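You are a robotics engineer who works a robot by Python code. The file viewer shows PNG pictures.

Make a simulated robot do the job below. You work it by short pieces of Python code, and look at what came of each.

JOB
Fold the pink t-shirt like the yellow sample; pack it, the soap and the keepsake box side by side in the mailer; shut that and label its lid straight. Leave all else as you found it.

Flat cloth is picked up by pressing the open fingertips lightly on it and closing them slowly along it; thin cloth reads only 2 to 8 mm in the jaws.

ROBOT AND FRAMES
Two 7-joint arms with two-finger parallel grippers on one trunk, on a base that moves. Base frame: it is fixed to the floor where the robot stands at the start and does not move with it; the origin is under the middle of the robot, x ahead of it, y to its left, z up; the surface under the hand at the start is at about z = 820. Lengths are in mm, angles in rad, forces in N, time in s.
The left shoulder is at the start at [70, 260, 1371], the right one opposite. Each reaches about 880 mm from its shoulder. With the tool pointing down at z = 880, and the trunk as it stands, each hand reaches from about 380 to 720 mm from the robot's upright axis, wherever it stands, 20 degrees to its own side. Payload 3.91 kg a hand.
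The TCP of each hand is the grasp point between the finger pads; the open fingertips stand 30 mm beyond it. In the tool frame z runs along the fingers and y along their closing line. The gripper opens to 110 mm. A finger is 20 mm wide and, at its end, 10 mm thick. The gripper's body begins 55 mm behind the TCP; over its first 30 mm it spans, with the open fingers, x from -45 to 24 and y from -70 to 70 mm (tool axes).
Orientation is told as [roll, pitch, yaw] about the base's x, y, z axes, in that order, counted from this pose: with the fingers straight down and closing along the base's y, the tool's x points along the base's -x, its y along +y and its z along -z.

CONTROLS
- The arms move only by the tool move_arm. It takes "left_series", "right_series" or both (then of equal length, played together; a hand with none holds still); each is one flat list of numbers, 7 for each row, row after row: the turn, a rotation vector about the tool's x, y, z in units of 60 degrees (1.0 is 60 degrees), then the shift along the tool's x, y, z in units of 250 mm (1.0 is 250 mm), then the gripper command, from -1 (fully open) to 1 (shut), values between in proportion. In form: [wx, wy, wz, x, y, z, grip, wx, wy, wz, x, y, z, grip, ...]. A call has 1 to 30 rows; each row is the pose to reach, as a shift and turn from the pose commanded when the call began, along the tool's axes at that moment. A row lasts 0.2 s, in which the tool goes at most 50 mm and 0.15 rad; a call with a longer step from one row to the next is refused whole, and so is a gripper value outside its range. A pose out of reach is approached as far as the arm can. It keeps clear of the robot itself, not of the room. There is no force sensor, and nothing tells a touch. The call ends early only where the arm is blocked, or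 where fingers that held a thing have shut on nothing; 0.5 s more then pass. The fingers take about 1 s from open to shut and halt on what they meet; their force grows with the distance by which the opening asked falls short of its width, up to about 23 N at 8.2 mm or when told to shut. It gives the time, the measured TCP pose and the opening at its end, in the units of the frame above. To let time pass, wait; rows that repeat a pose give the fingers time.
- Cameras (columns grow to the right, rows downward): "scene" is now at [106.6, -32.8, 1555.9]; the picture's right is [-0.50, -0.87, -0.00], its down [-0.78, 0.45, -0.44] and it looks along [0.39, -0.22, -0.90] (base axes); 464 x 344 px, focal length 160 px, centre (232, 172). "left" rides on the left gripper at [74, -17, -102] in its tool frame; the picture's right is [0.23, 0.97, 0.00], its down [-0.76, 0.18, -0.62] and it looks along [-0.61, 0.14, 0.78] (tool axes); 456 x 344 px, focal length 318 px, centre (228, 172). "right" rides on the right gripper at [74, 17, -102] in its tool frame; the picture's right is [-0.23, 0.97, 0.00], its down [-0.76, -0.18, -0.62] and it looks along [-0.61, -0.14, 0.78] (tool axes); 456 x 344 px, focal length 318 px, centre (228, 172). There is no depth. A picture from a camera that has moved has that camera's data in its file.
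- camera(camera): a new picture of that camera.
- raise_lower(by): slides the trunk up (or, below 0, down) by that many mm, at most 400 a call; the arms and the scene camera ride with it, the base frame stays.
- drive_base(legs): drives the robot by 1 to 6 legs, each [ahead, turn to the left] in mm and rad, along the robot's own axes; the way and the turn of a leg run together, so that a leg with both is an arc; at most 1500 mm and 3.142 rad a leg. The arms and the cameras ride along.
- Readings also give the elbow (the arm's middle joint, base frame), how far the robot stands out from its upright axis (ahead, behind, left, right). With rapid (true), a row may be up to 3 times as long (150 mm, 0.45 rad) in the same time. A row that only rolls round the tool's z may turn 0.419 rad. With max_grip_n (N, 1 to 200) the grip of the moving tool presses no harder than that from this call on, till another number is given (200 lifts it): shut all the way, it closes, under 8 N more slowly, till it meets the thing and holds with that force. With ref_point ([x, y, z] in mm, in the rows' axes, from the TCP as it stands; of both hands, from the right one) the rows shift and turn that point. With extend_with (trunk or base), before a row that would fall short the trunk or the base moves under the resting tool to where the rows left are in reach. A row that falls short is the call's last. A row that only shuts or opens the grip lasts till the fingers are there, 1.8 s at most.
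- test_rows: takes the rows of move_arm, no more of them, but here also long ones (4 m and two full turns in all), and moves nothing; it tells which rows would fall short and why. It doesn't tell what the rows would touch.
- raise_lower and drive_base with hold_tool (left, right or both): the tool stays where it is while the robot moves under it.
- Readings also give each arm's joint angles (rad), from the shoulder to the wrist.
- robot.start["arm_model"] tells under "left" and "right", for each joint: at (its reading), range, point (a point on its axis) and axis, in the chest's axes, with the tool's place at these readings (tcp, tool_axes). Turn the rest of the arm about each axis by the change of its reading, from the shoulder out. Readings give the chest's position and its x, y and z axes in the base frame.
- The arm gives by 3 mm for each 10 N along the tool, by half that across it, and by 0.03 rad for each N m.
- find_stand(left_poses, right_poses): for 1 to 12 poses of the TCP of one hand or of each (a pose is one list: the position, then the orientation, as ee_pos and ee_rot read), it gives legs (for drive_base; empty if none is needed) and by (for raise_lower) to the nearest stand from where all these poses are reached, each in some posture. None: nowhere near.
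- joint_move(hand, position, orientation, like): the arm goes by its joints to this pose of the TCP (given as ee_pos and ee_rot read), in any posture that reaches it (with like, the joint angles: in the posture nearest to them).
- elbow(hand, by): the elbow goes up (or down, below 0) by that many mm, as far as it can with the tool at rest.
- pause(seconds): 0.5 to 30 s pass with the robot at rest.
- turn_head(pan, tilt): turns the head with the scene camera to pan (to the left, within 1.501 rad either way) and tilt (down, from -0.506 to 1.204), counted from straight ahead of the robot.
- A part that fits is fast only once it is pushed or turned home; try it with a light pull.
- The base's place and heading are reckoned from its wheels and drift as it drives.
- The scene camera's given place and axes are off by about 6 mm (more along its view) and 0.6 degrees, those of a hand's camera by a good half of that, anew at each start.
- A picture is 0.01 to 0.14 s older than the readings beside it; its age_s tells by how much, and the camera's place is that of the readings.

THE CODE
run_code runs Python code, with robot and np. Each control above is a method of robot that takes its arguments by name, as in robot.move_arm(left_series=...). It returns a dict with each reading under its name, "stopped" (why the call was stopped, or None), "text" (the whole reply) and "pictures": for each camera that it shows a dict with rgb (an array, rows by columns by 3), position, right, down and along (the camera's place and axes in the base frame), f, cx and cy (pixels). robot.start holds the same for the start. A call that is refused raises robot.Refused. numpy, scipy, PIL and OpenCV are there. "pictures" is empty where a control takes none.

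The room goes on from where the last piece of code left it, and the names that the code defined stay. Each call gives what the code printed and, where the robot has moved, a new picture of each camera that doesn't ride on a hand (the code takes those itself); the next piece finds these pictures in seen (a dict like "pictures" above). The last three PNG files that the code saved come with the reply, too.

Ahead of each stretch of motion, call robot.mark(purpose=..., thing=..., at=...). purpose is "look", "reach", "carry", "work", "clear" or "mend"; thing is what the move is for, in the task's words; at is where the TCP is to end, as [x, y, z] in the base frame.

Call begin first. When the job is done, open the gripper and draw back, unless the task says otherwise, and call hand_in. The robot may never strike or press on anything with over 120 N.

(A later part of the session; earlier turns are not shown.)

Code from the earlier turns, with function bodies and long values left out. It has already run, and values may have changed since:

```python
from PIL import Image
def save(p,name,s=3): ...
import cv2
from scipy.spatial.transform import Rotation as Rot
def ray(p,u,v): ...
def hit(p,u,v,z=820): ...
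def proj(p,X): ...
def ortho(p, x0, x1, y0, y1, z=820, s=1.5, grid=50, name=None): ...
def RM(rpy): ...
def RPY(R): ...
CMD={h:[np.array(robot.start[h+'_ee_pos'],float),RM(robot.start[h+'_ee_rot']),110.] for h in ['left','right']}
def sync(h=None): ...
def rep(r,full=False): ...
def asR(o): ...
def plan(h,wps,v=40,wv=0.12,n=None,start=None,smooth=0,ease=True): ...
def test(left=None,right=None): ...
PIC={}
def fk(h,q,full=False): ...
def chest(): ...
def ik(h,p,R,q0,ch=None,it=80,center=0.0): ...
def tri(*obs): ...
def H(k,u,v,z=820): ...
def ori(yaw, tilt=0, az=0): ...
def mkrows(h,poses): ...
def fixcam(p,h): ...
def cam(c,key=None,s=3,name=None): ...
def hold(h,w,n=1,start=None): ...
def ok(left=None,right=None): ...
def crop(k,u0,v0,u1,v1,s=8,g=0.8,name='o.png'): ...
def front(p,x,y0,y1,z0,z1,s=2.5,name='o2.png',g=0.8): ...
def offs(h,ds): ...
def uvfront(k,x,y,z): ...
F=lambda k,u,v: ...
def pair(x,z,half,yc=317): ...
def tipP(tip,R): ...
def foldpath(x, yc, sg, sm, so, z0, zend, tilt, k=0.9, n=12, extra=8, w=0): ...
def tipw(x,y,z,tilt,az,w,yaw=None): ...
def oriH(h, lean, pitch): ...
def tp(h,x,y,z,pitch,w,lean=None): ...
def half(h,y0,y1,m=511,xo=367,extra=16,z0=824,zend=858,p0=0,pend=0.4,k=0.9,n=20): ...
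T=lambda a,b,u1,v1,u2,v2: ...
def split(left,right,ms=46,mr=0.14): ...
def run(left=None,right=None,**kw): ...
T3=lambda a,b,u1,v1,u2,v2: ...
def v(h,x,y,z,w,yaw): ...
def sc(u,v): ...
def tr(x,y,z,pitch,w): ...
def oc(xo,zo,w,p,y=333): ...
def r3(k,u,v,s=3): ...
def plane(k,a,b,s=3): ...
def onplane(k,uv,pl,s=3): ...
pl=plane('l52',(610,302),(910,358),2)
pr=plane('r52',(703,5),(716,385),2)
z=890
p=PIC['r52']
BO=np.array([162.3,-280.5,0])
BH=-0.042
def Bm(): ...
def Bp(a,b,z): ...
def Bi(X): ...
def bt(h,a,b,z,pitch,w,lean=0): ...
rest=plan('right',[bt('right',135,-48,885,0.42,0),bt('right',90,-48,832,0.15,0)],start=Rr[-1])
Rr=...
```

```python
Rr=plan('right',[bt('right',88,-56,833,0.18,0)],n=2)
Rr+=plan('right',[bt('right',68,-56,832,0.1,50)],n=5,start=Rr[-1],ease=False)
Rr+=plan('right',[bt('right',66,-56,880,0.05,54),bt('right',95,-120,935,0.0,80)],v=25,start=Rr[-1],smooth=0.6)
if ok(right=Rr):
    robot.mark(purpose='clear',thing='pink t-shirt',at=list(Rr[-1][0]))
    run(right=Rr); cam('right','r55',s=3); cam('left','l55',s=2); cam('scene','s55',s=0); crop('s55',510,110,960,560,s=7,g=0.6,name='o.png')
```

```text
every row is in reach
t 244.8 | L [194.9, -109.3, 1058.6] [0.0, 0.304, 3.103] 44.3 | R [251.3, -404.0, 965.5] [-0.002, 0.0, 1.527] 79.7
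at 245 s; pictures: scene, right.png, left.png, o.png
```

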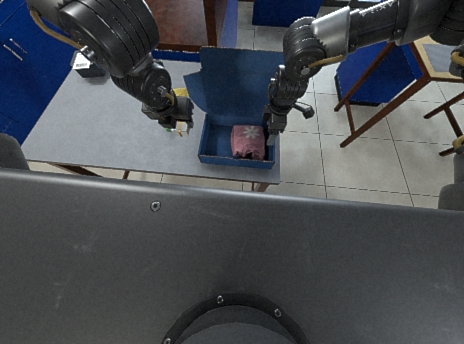

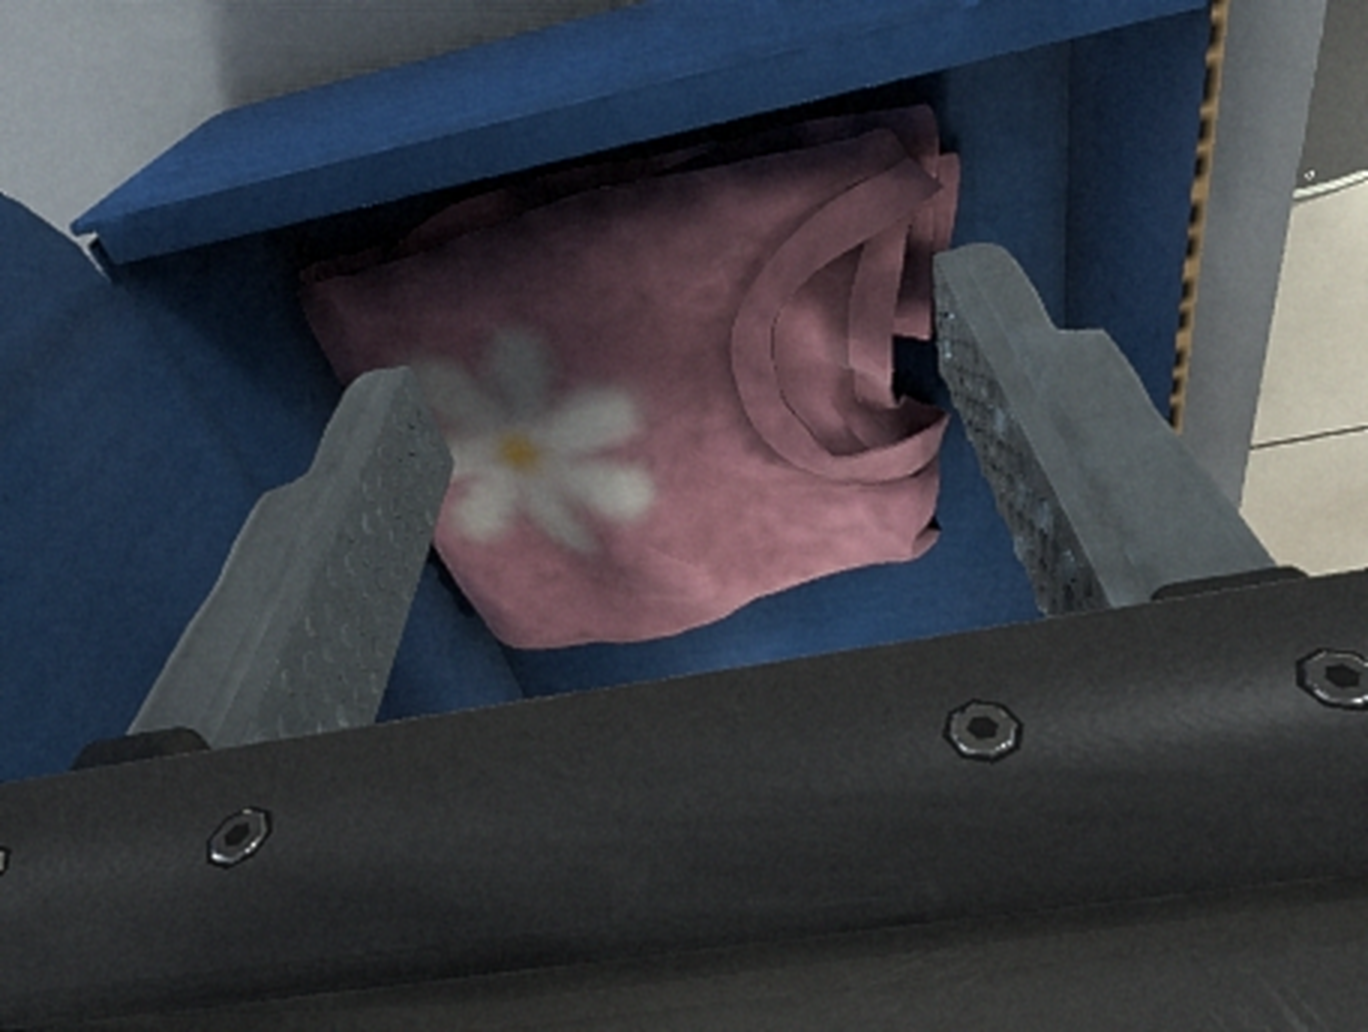

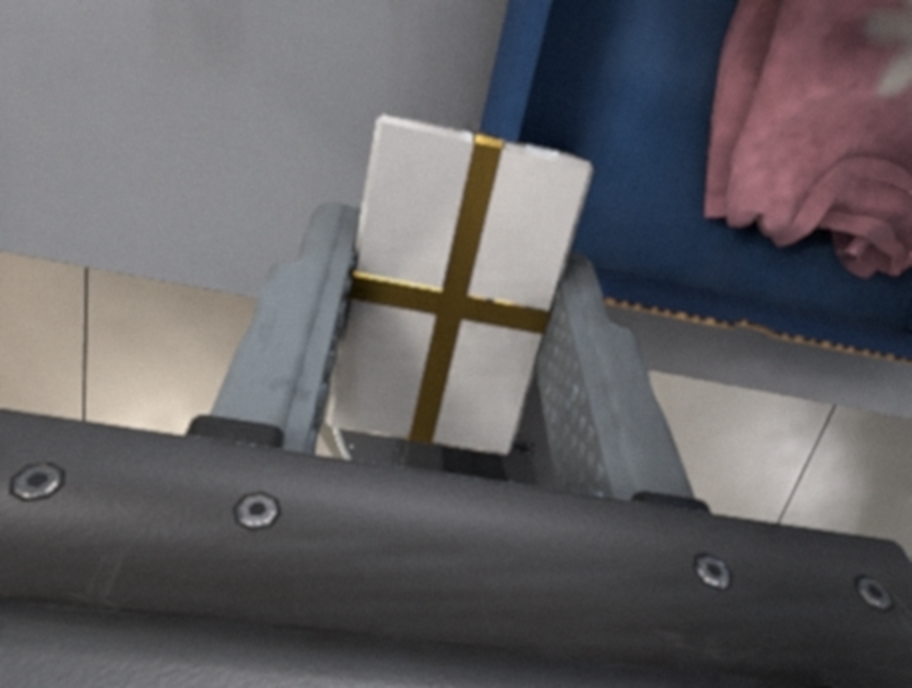

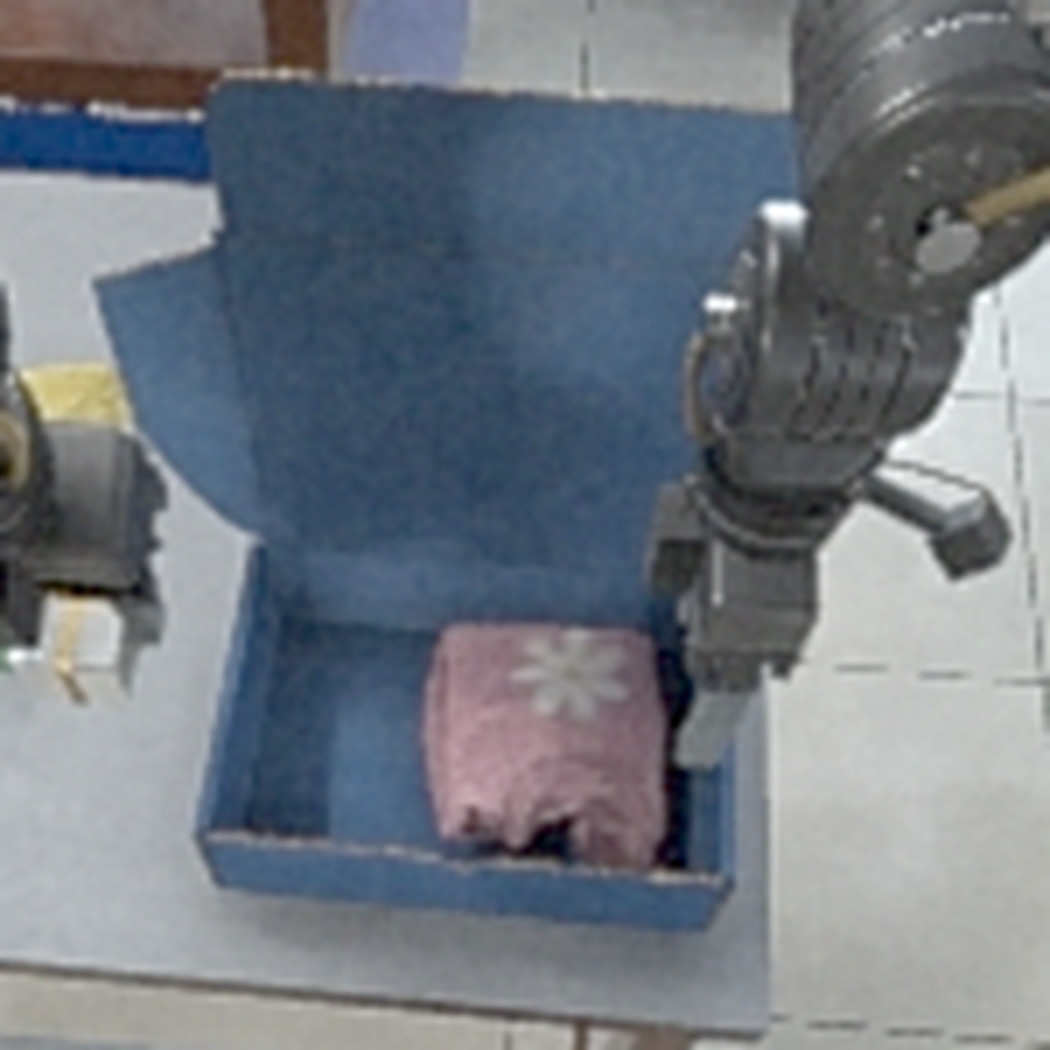

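```python
cam('scene','s56',3,'s56.png'); cam('left','l56',3,'l56.png'); cam('right','r56',3,'r56.png')
print(CMD)
```

```text
{'left': [array([ 195. , -109.7, 1058.8]), array([[ 9.53436307e-01, -3.85830744e-02,  2.99116289e-01],
       [-3.68139157e-02, -9.99255396e-01, -1.15494258e-02],
       [ 2.99339178e-01, -8.67361738e-19, -9.54146769e-01]]), 0.0], 'right': [array([ 252.17770395, -404.3830026 ,  965.        ]), array([[-4.19876531e-02, -9.99118130e-01, -5.77049022e-19],
       [-9.99118130e-01,  4.19876531e-02, -2.95664113e-18],
       [ 2.97826269e-18,  4.52397718e-19, -1.00000000e+00]]), 80.0]}
at 245 s; pictures: s56.png, l56.png, r56.png
```

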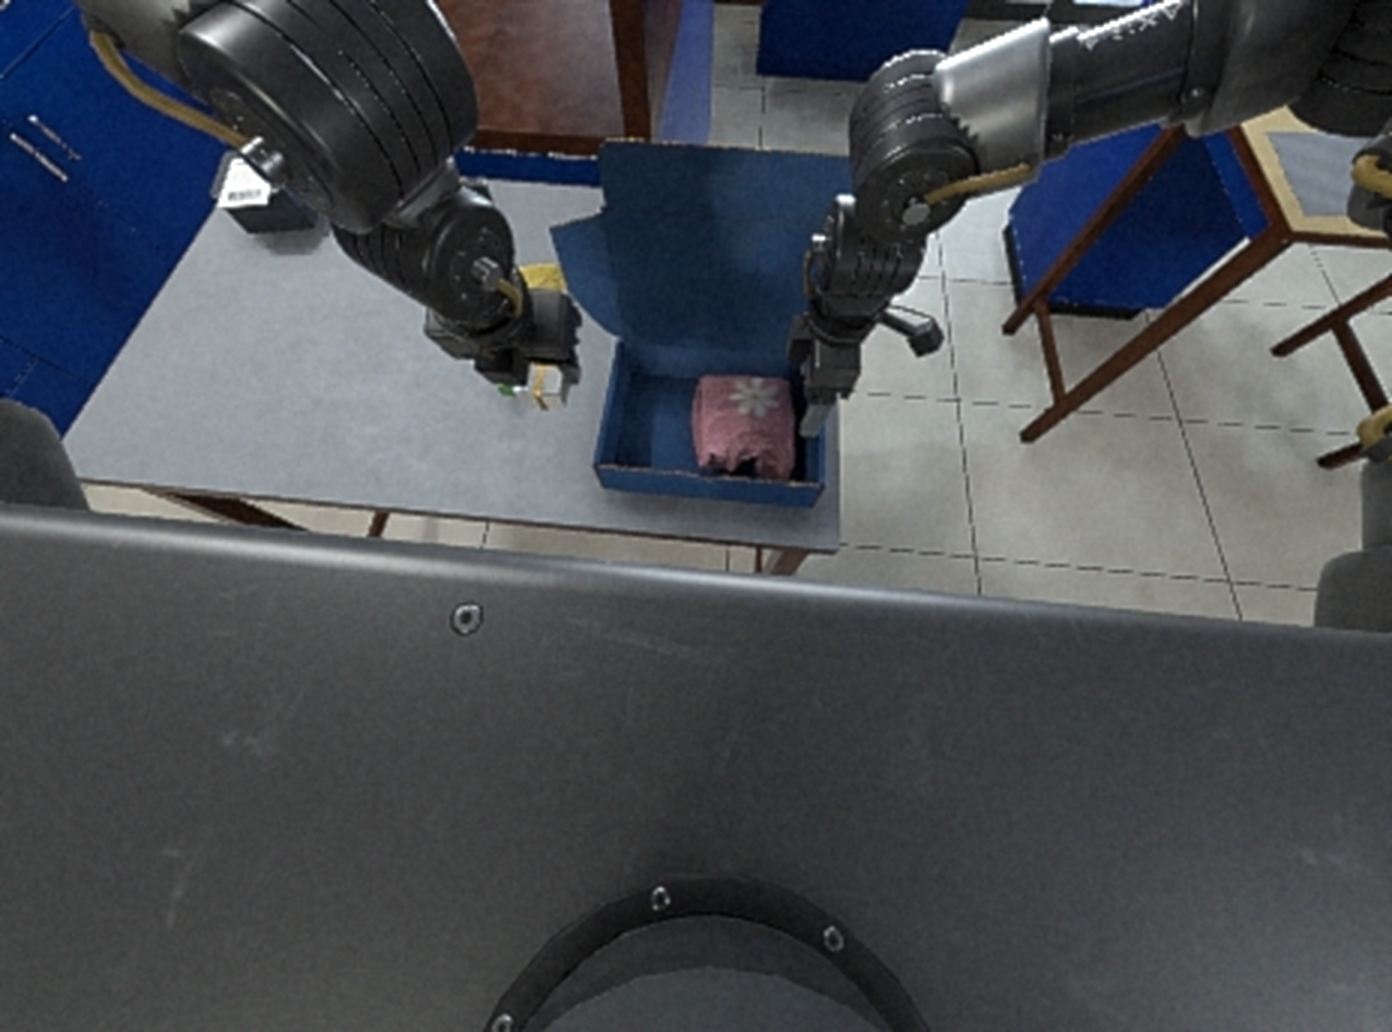

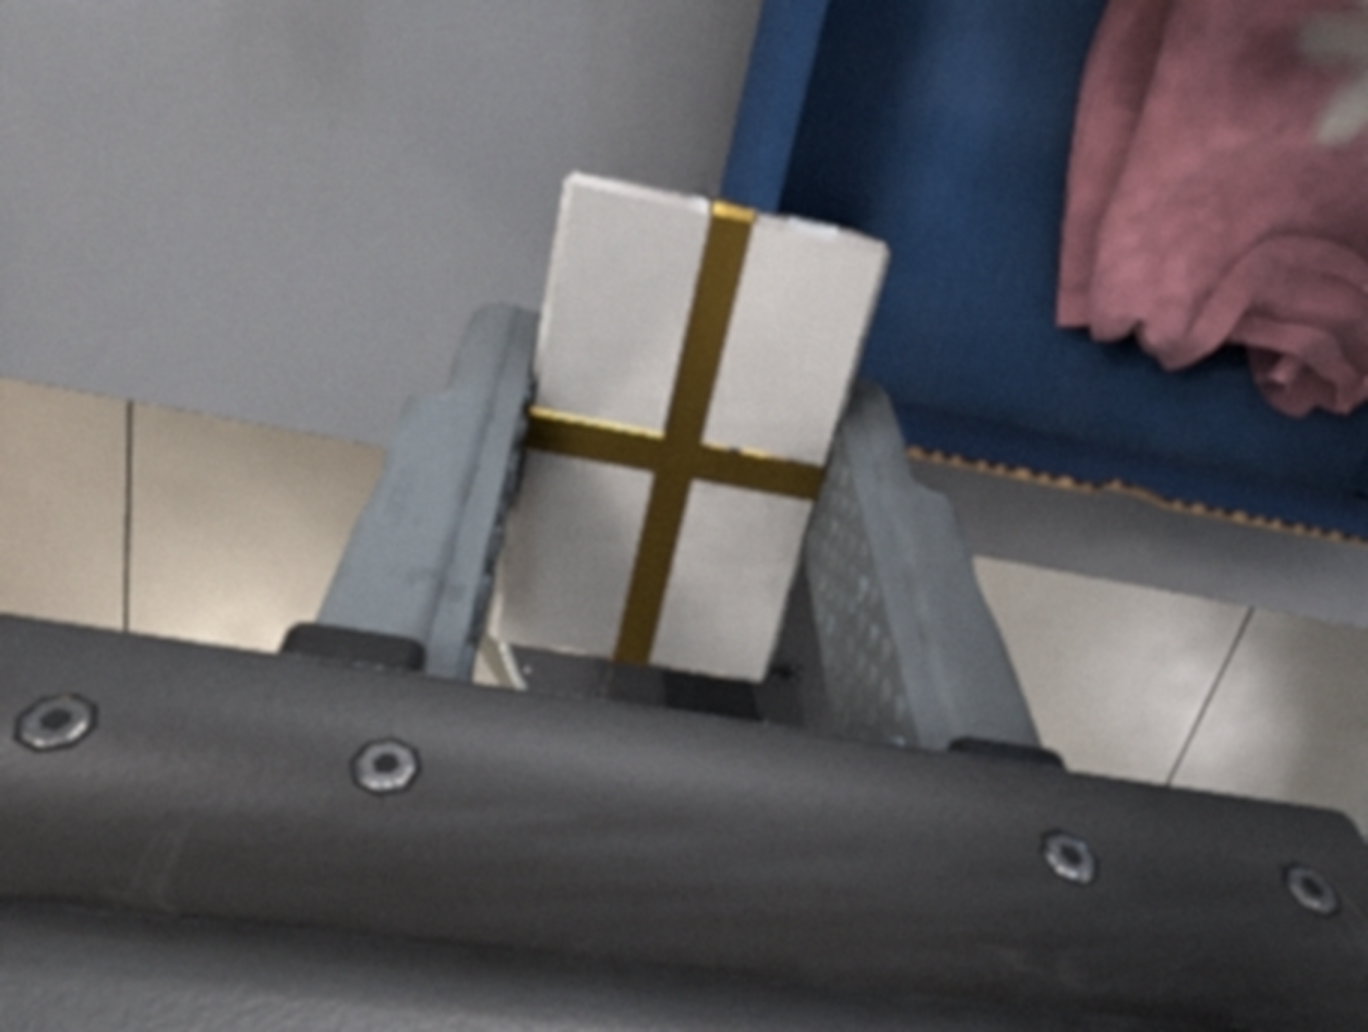

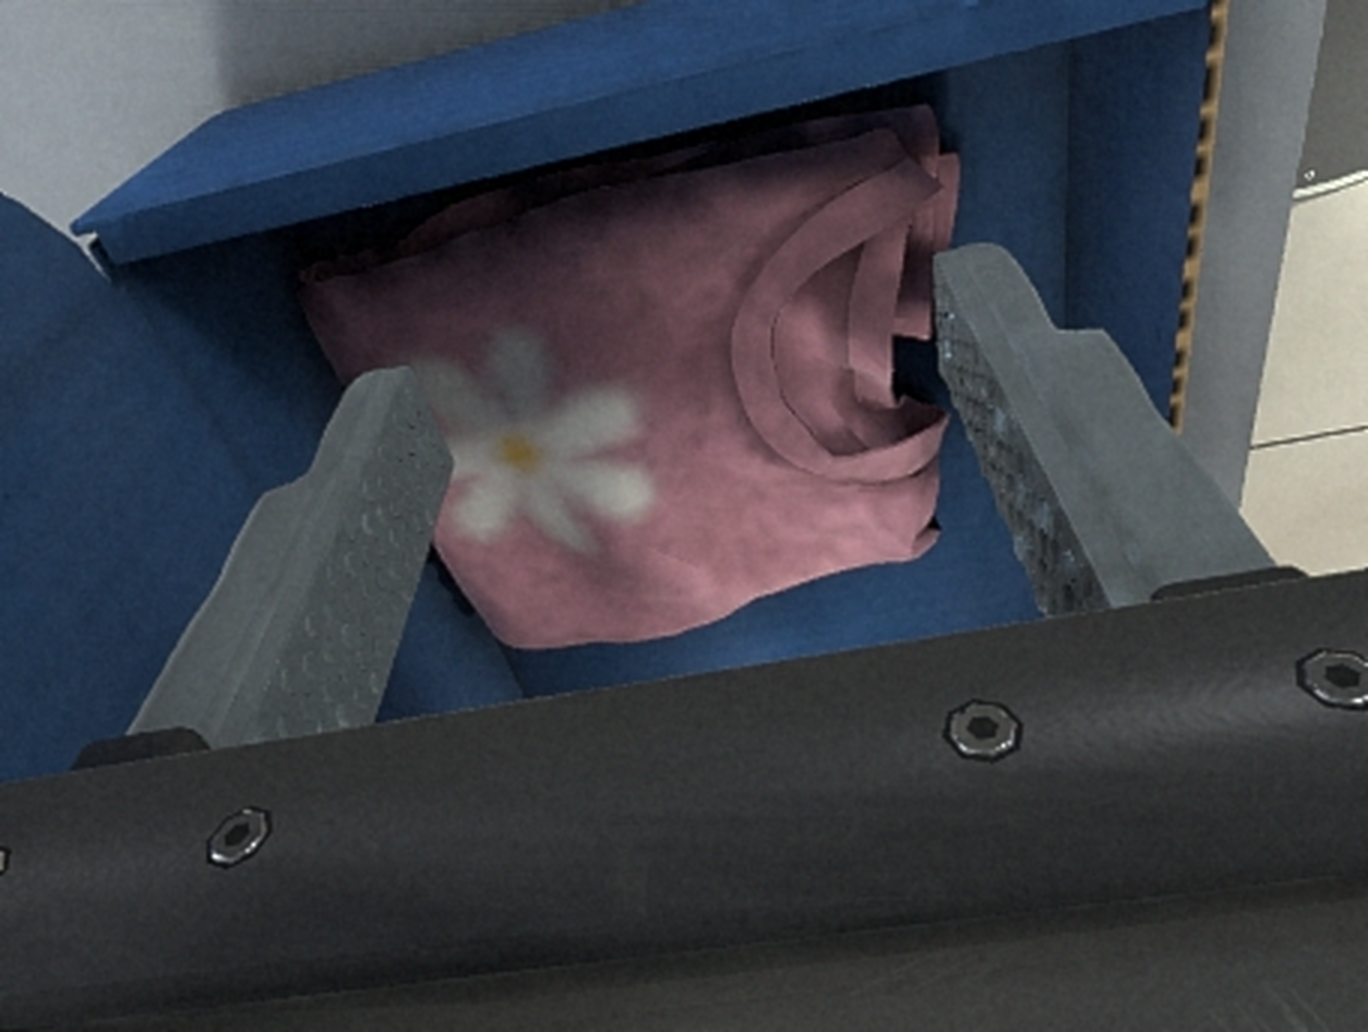

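```python
crop('s56',540,120,900,540,9,0.7,'o.png')
print('flower',tri(('s56',756,397),('r56',517,452)))
X,_=tri(('s56',756,397),('r56',517,452)); print(Bi(X))
for k in ['l56']:
    print(Bi(H(k,1060,322,826)),Bi(H(k,1300,415,840)))
```

```text
flower (array([ 315.7, -344.6,  854.9]), [3.5, 3.5])
[156.  -57.6 854.9]
[ 43.9  14.3 826. ] [ 31.3 -84.8 840. ]
at 245 s; pictures: o.png
```

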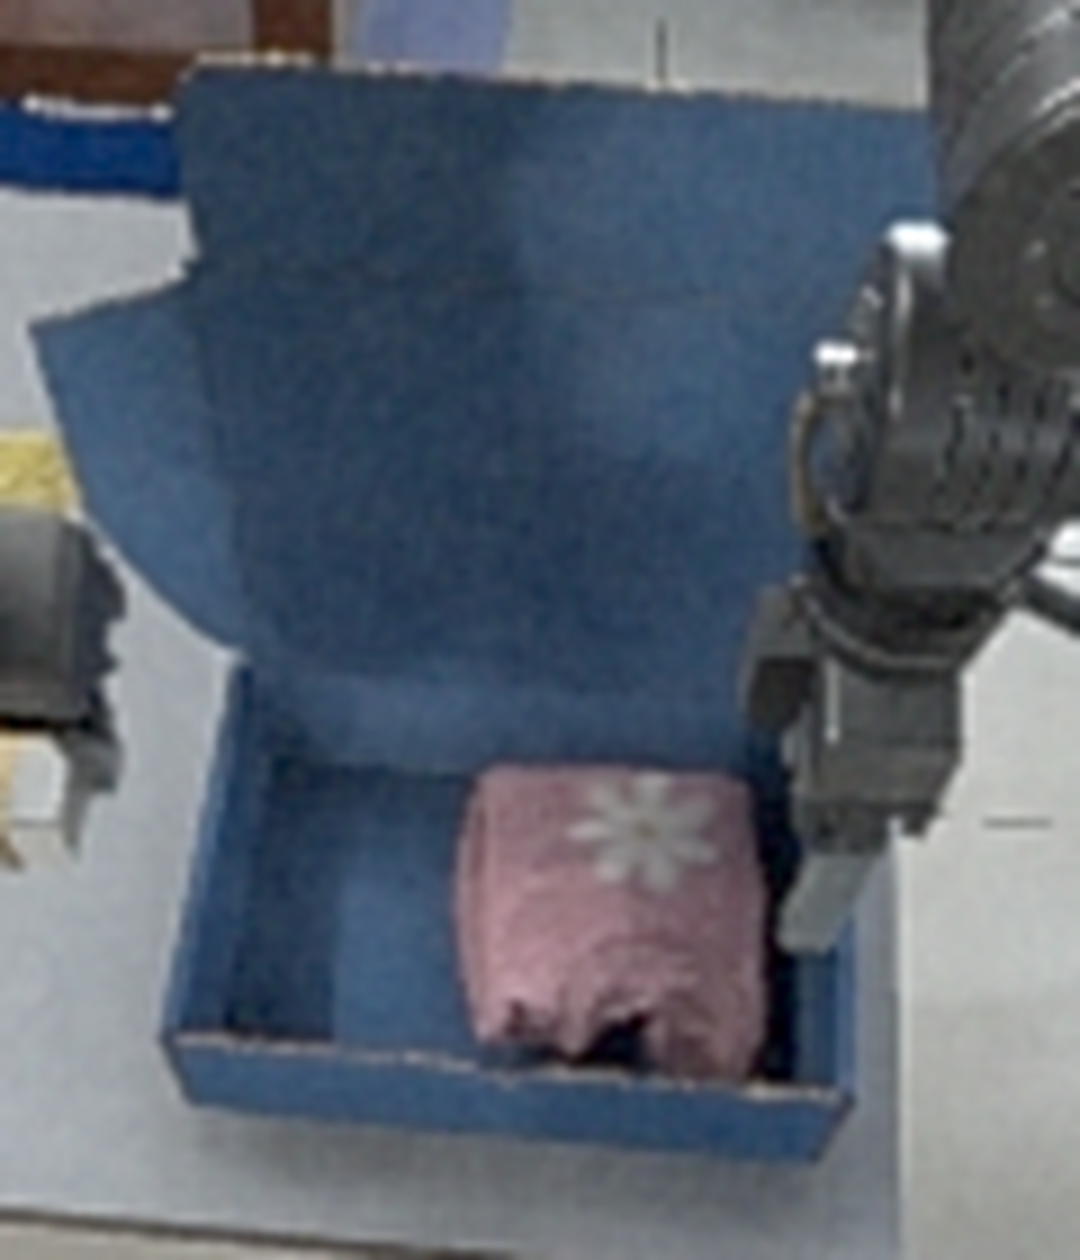

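```python
X,e=tri(('l56',1310,237),('r56',733,340)); print(Bi(X),e)
X,e=tri(('l56',1180,368),('r56',947,415)); print(Bi(X),e)
X,e=tri(('l56',1322,138),('r56',650,505)); print(Bi(X),e)
X,e=tri(('l56',1090,335),('r56',935,545)); print(Bi(X),e)
X,e=tri(('l56',1180,368),('r56',945,440)); print(Bi(X),e)
# ortho views
def orthoB(k,a0,a1,b0,b1,z,s=3,name=None,grid=25):
    p=PIC[k]
    aa=np.arange(a1,a0,-1/s); bb=np.arange(b1,b0,-1/s)
    Bb,Aa=np.meshgrid(bb,aa)
    Pn=np.stack([Aa,Bb,np.full_like(Aa,z)],-1)@Bm().T+BO
    uv=proj(p,Pn).astype(np.float32)
    im=np.ascontiguousarray(cv2.remap((255*(p['rgb']/255.)**0.75).astype(np.uint8),uv[...,0],uv[...,1],cv2.INTER_CUBIC))
    ov=im.copy()
    for x in np.arange(np.ceil(a0/grid)*grid,a1,grid):
        r=int((a1-x)*s); cv2.line(ov,(0,r),(im.shape[1],r),(255,255,0),1)
    for y in np.arange(np.ceil(b0/grid)*grid,b1,grid):
        c=int((b1-y)*s); cv2.line(ov,(c,0),(c,im.shape[0]),(255,255,0),1)
    im=cv2.addWeighted(ov,0.25,im,0.75,0)
    for x in np.arange(np.ceil(a0/grid)*grid,a1,grid):
        cv2.putText(im,str(int(x)),(2,int((a1-x)*s)-2),0,0.4,(255,255,0),1)
    for y in np.arange(np.ceil(b0/grid)*grid,b1,grid):
        cv2.putText(im,str(int(y)),(int((b1-y)*s)+2,12),0,0.4,(255,255,0),1)
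    if name: Image.fromarray(im).save(name)
    return im
print(BO)
im=np.hstack([orthoB('l56',-10,215,-160,160,850,2.2),orthoB('r56',-10,215,-160,160,850,2.2)])
Image.fromarray(im).save('o.png')
```

```text
[ 92.7 -66.  828.9] [0.9, 0.9]
[ 37.5 -33.  835.9] [0.6, 0.6]
[121.9 -35.5 856. ] [0.3, 0.3]
[ 43.7   9.5 841.9] [0.7, 0.7]
[ 38.8 -28.9 842. ] [0.2, 0.2]
[ 162.3 -280.5    0. ]
at 245 s; pictures: o.png
```

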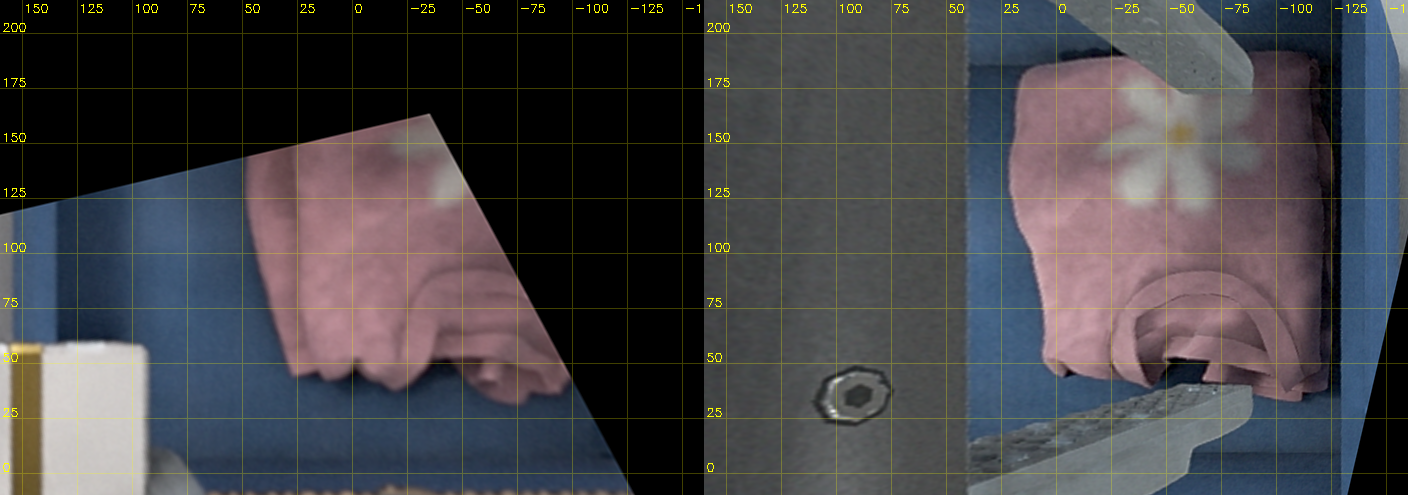

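```python
print(Bi(CMD['right'][0]))
wp=[bt('right',103,-55,895,0,80),bt('right',103,-48,860,0,80)]
p=plan('right',wp,v=40,smooth=0.6)
p2=plan('right',[bt('right',103,-48,832,0,80)],start=p[-1],n=3,ease=False)
p=p+p2+[p2[-1]]*2
if ok(right=p):
    robot.mark(purpose='work',thing='pink t-shirt',at=list(map(float,p[-1][0])))
    r=run(right=p)
    cam('right','r57',3,'r57.png')
```

```text
[  95. -120.  965.]
every row is in reach
t 246.7 | L [194.3, -109.4, 1059.0] [0.0, 0.304, 3.101] 44.3 | R [263.0, -332.2, 864.2] [-0.007, 0.002, 1.527] 79.6
at 247 s; pictures: scene, r57.png
```

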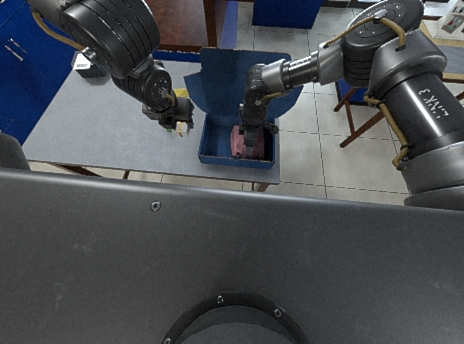

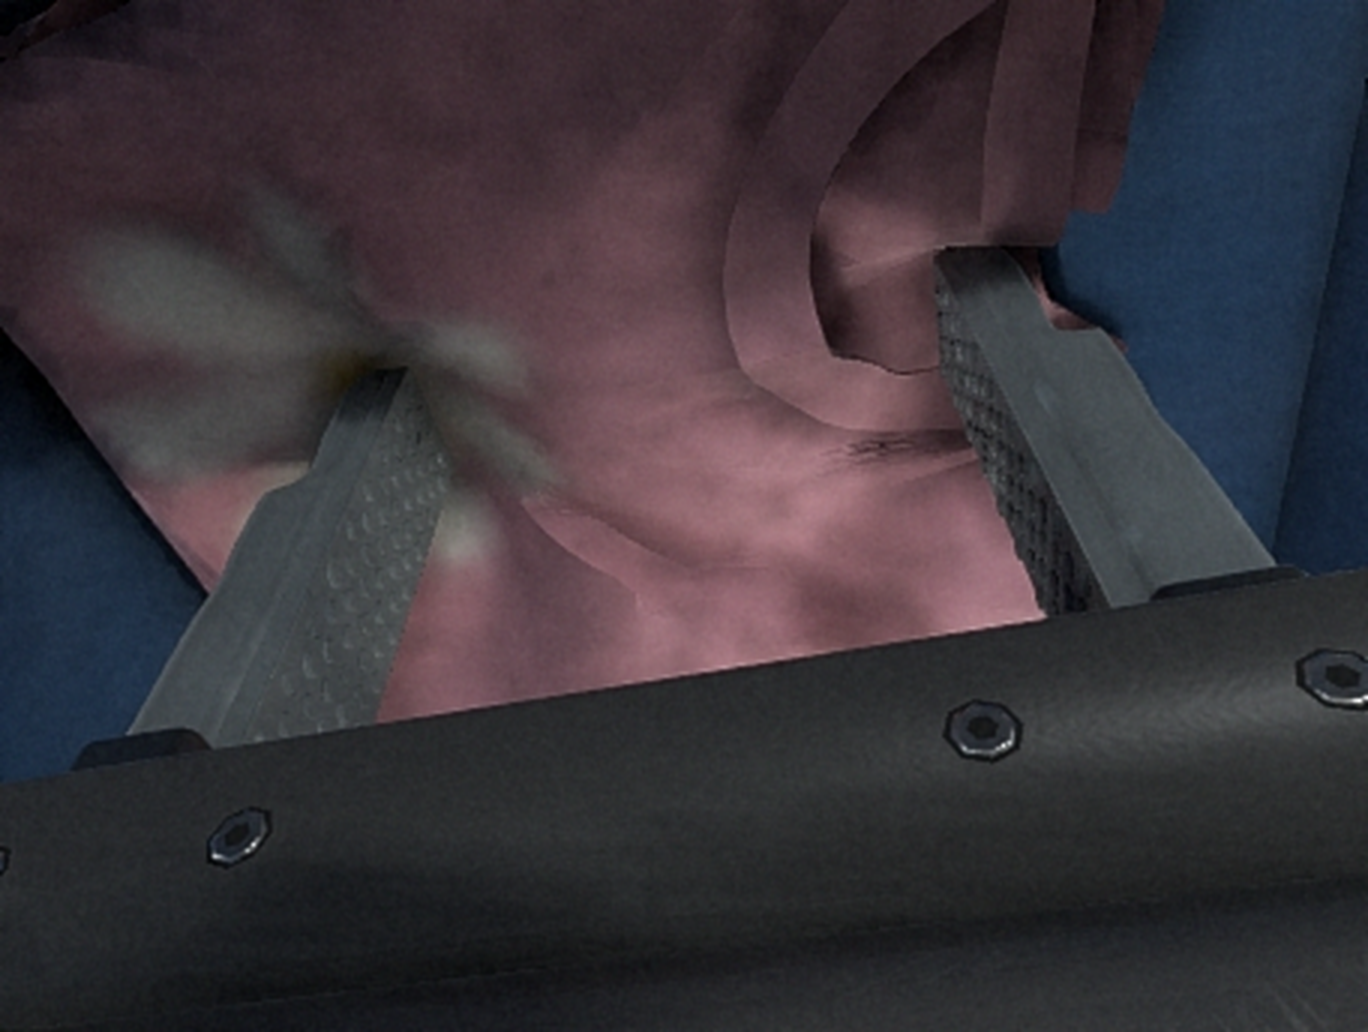

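```python
def handpts(h,p,R,w):
    P=[]
    for z in (30,10,-10,-30,-50):
        th=10 if z>10 else 15
        for x in (-10,10):
            for y in (w/2,w/2+th): P+= [[x,y,z],[x,-y,z]]
    for z in (-55,-85):
        for x in (-45,-10,24):
            for y in (-70,-35,0,35,70): P.append([x,y,z])
    for z in (-100,-130,-160,-200,-240):
        for t in np.arange(0,6.28,0.52): P.append([50*np.cos(t),50*np.sin(t),z])
    c=np.array([74,-17 if h=='left' else 17,-102.])
    for d in ([24,0,0],[0,26,0],[0,-26,0],[0,0,18],[0,0,-25],[20,20,-10],[20,-20,-10],[20,0,-25]): P.append(c+d)
    return np.array(P,float)@R.T+p
def lidpts():
    P=[[202,b,z] for b in np.arange(-138,139,6) for z in np.arange(890,1161,6)]
    P+=[[200,s*b,z] for s in (-1,1) for b in np.arange(138,203,6) for z in np.arange(900,1091,6)]
    return np.array(P,float)@Bm().T+BO
def wallpts():
    P=[[a,s*b,z] for s in (-1,1) for b in (139,151) for a in np.arange(0,205,4) for z in np.arange(822,891,4)]
    P+=[[a,b,z] for a in (0,203) for b in np.arange(-151,152,4) for z in np.arange(822,891,4)]
    return np.array(P,float)@Bm().T+BO
from scipy.spatial import cKDTree
KL=cKDTree(lidpts()); KW=cKDTree(wallpts())
def clear(h,ps,K): return [int(K.query(handpts(h,*q))[0].min()) for q in ps]
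def wingR(h,lean,turn=0):
    # fingers point down and toward the crease; camera on the upper side; turn = wing angle from flat
    s=1 if h=='left' else -1
    az=BH-s*np.pi/2+s*turn
    return ori(np.pi+az,lean,az)
def tpB(a,b,z,R,w): return (tipP(Bp(a,b,z),R),R,w)
Rk=ori(np.pi+BH,0.3,BH)
wr=[bt('right',103,-50,905,0,80),tpB(70,-190,985,ori(BH+2.5),70),tpB(110,-290,1060,ori(BH+3.7,0.4,BH+0.9),55),tpB(195,-265,1095,wingR('right',0.8),40)]
pr=plan('right',wr,v=45,wv=0.2,smooth=0.8)
print(len(pr),clear('right',pr,KL),clear('right',pr,KW))
pl=plan('left',[tpB(100,95,950,Rk,0),tpB(138,88,895,Rk,0)],v=30,smooth=0.8)
pl=[tuple(CMD['left'])]*4+pl
print(len(pl),clear('left',[(a,b,44) for a,b,c in pl],KL),clear('left',[(a,b,44) for a,b,c in pl],KW))
print([int(cKDTree(handpts('left',*pl[min(i,len(pl)-1)])).query(handpts('right',*pr[i]))[0].min()) for i in range(len(pr))])
print(ok(left=pl,right=pr))
```

```text
19 [29, 30, 32, 38, 47, 57, 68, 77, 88, 97, 100, 106, 111, 106, 95, 82, 71, 65, 63] [45, 51, 54, 47, 63, 80, 96, 111, 126, 143, 161, 180, 198, 209, 214, 220, 224, 229, 231]
12 [127, 127, 127, 127, 115, 95, 78, 63, 48, 33, 17, 10] [137, 137, 137, 137, 128, 111, 93, 76, 58, 39, 22, 19]
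[116, 121, 140, 165, 177, 166, 168, 173, 185, 215, 236, 255, 272, 279, 280, 282, 285, 290, 292]
every row is in reach
True
at 247 s; pictures: scene
```

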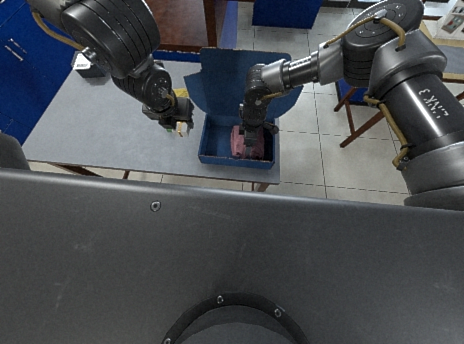

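```python
def wingpose(h,turn,r=28,z=1040,lean=0.8,w=12,hturn=None):
    s=1 if h=='left' else -1
    a=202-r*np.sin(turn); b=s*(137+r*np.cos(turn))
    return tpB(a,b,z,wingR(h,lean,turn if hturn is None else hturn),w)
seq=pr[::2]+[wingpose('right',t) for t in np.linspace(0,1.9,10)]
print(ok(right=seq))
print(clear('right',seq[10:],KL))
```

```text
every row is in reach
True
[4, 1, 1, 3, 4, 8, 13, 17, 19, 14]
at 247 s; pictures: scene
```

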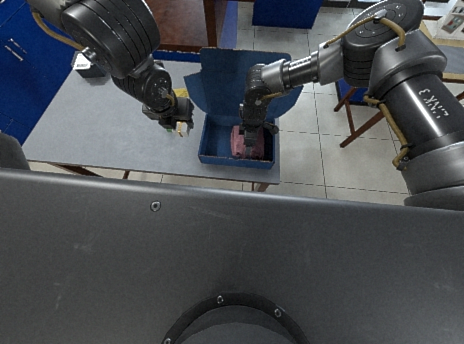

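```python
robot.mark(purpose='carry',thing='keepsake box',at=list(map(float,pl[-1][0])))
pl=plan('left',[tpB(100,95,950,Rk,0),tpB(136,88,893,Rk,0)],n=15,v=30,smooth=0.8)
pl=[tuple(CMD['left'])]*4+pl
r=run(left=pl,right=pr)
cam('scene','s58',0); crop('s58',480,100,1000,560,7,0.7,'o.png'); cam('left','l58',3,'l58.png'); cam('right','r58',3,'r58.png')
```

```text
t 253.8 | L [273.6, -192.9, 951.7] [0.0, 0.304, 3.101] 44.3 | R [301.3, -579.0, 1103.0] [-0.14, 0.609, -2.149] 48.7
t 255.5 | L [291.9, -197.3, 922.5] [0.0, 0.304, 3.101] 44.3 | R [344.6, -575.2, 1116.2] [0.002, 0.799, -1.609] 41.7
at 255 s; pictures: scene, o.png, l58.png, r58.png
```

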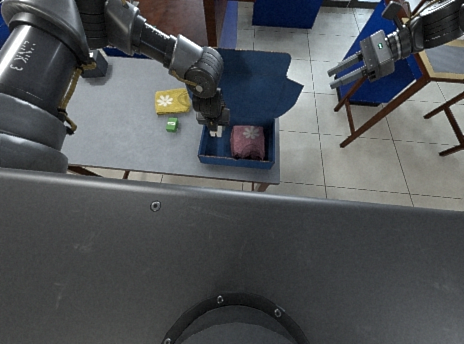

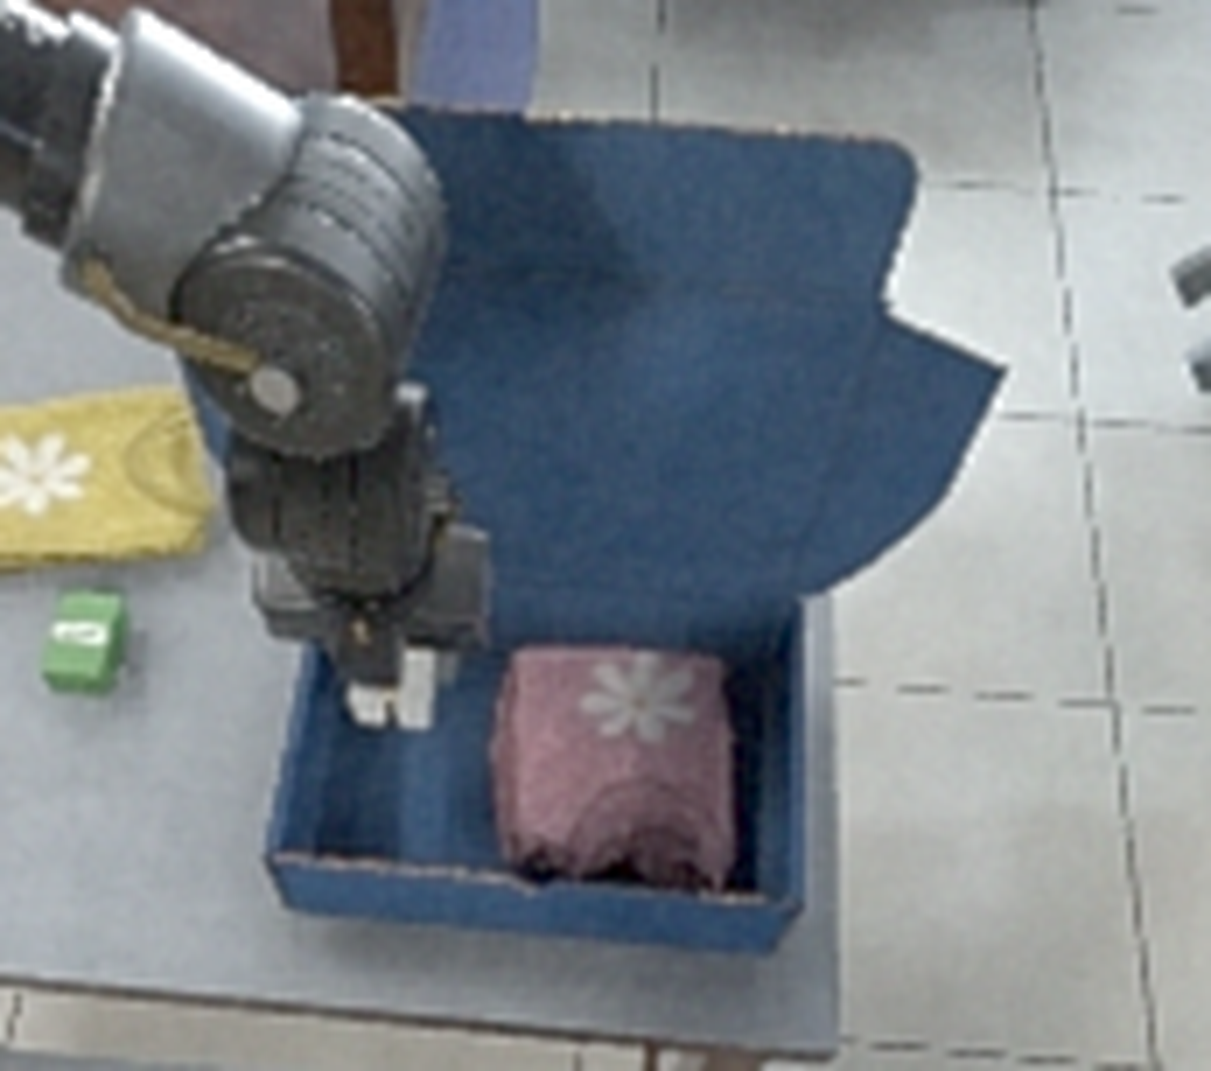

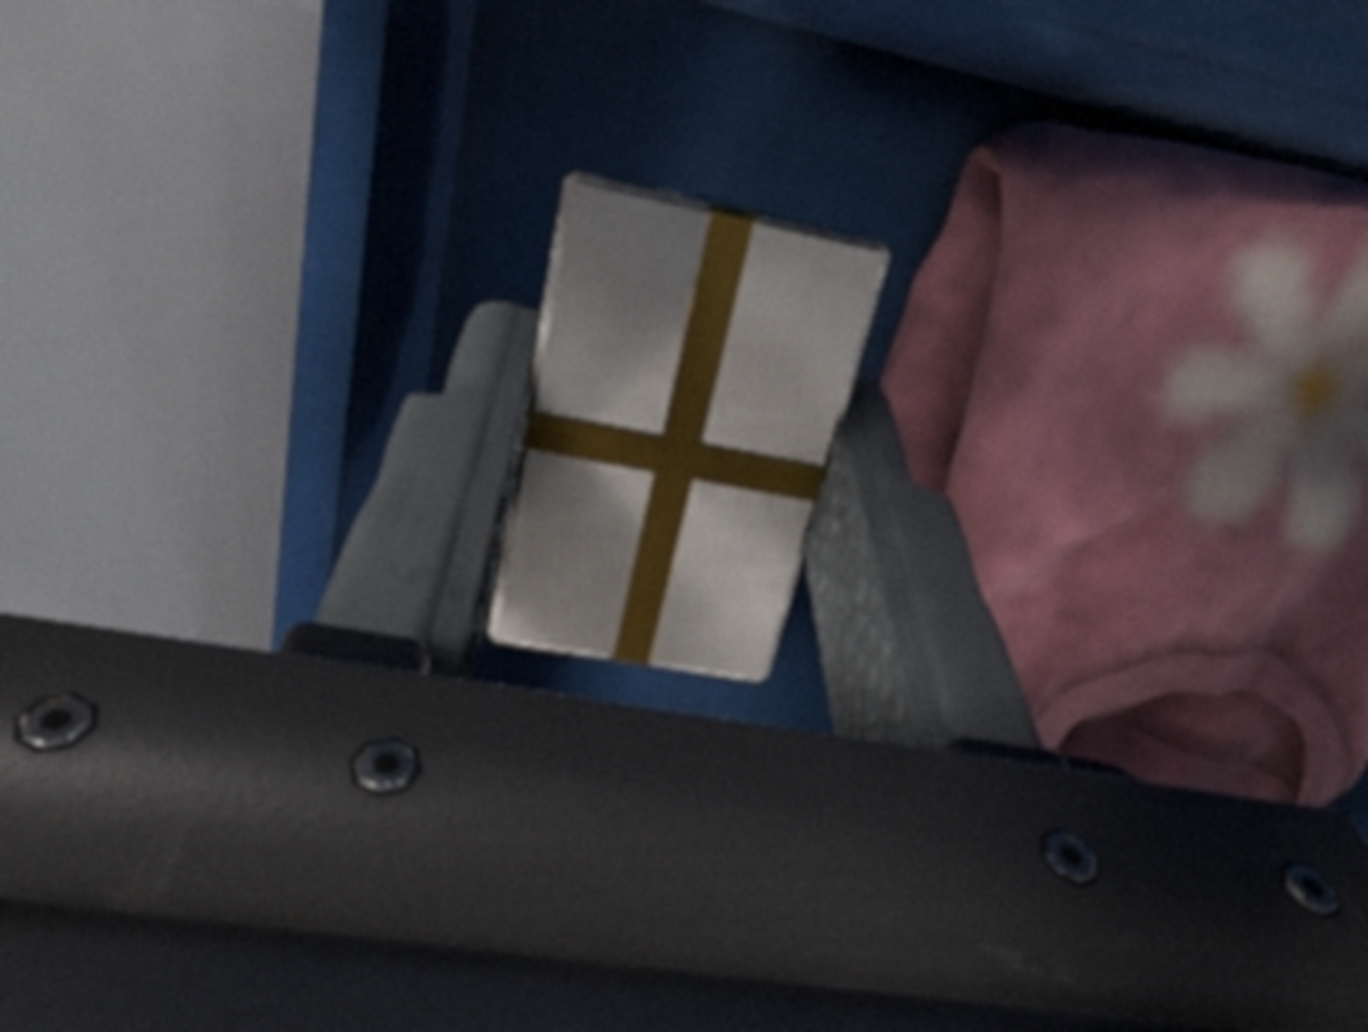

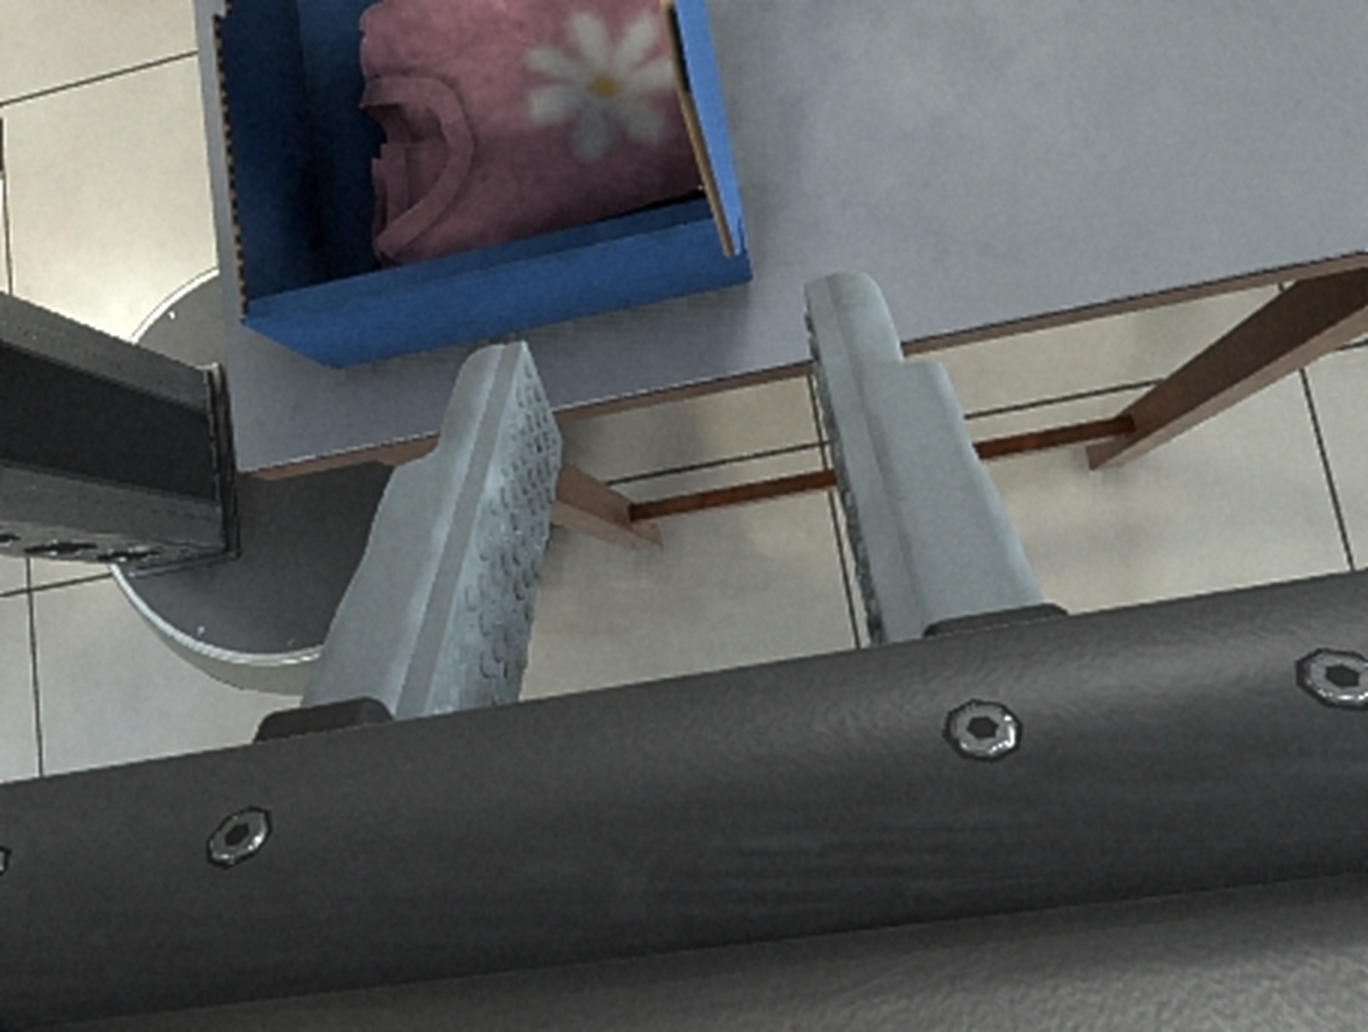

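```python
print('shirt edge',Bi(H('l58',885,390,828)),Bi(H('l58',885,390,840)))
print('wall top',Bi(H('l58',375,150,890)),Bi(H('l58',315,150,890)),Bi(H('l58',335,540,890)))
print('wall foot',Bi(H('l58',462,120,824)))
print('back foot',Bi(H('l58',850,45,824)))
X,e=tri(('l58',1313,388),('r58',603,86)); print('flower',Bi(X),e)
X,e=tri(('s58',480+1003*3/7,100+370*3/7),('r58',730,252)); print('wing tip',Bi(X),e)
X,e=tri(('s58',480+886*3/7,100+312*3/7),('r58',683,92)); print('wing root',Bi(X),e)
print('soap',H('s58',480+88*3/7,100+632*3/7,846))
orthoB('l58',-10,230,-160,170,830,3,'o.png');
```

```text
shirt edge [130.7  35.1 828. ] [133.   39.1 840. ]
wall top [161.1 141.  890. ] [159.3 149.4 890. ] [ 97.9 140.9 890. ]
wall foot [167.  138.9 824. ]
back foot [199.   62.9 824. ]
flower [151.8 -55.  843.8] [2.1, 2.1]
wing tip [ 211.5 -217.1 1051.5] [15.4, 15.4]
wing root [ 215.3 -167.4 1059.4] [31.9, 31.9]
soap [354.1  24.5 846. ]
at 255 s; pictures: o.png
```

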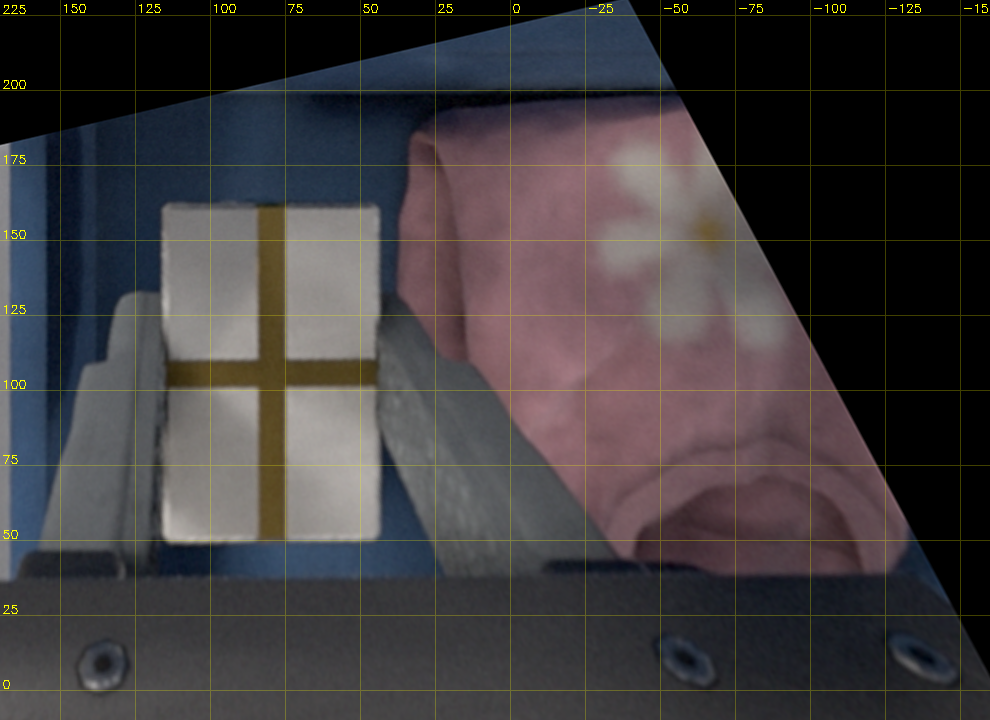

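```python
pl=plan('left',[tpB(140,87,845,Rk,0)],n=3,ease=False)
pl+=plan('left',[tpB(140,87,833,Rk,0)],n=2,start=pl[-1],ease=False)
print(clear('left',[(a,b,60) for a,b,c in pl],KL),clear('left',[(a,b,60) for a,b,c in pl],KW))
robot.mark(purpose='carry',thing='keepsake box',at=list(map(float,pl[-1][0])))
r=run(left=pl)
robot.mark(purpose='clear',thing='keepsake box',at=list(map(float,pl[-1][0])))
r=run(left=hold('left',60))
cam('left','l59',3,'l59.png');
```

```text
[10, 9, 7, 7, 7] [7, 6, 7, 7, 7]
t 256.9 | L [296.3, -198.8, 862.1] [0.0, 0.304, 3.101] 44.3 | R [345.0, -575.1, 1116.1] [0.002, 0.799, -1.611] 41.7
t 257.5 | L [296.4, -199.1, 861.9] [0.0, 0.298, 3.101] 60.3 | R [345.0, -575.0, 1116.1] [0.002, 0.799, -1.611] 41.7
at 258 s; pictures: scene, l59.png
```

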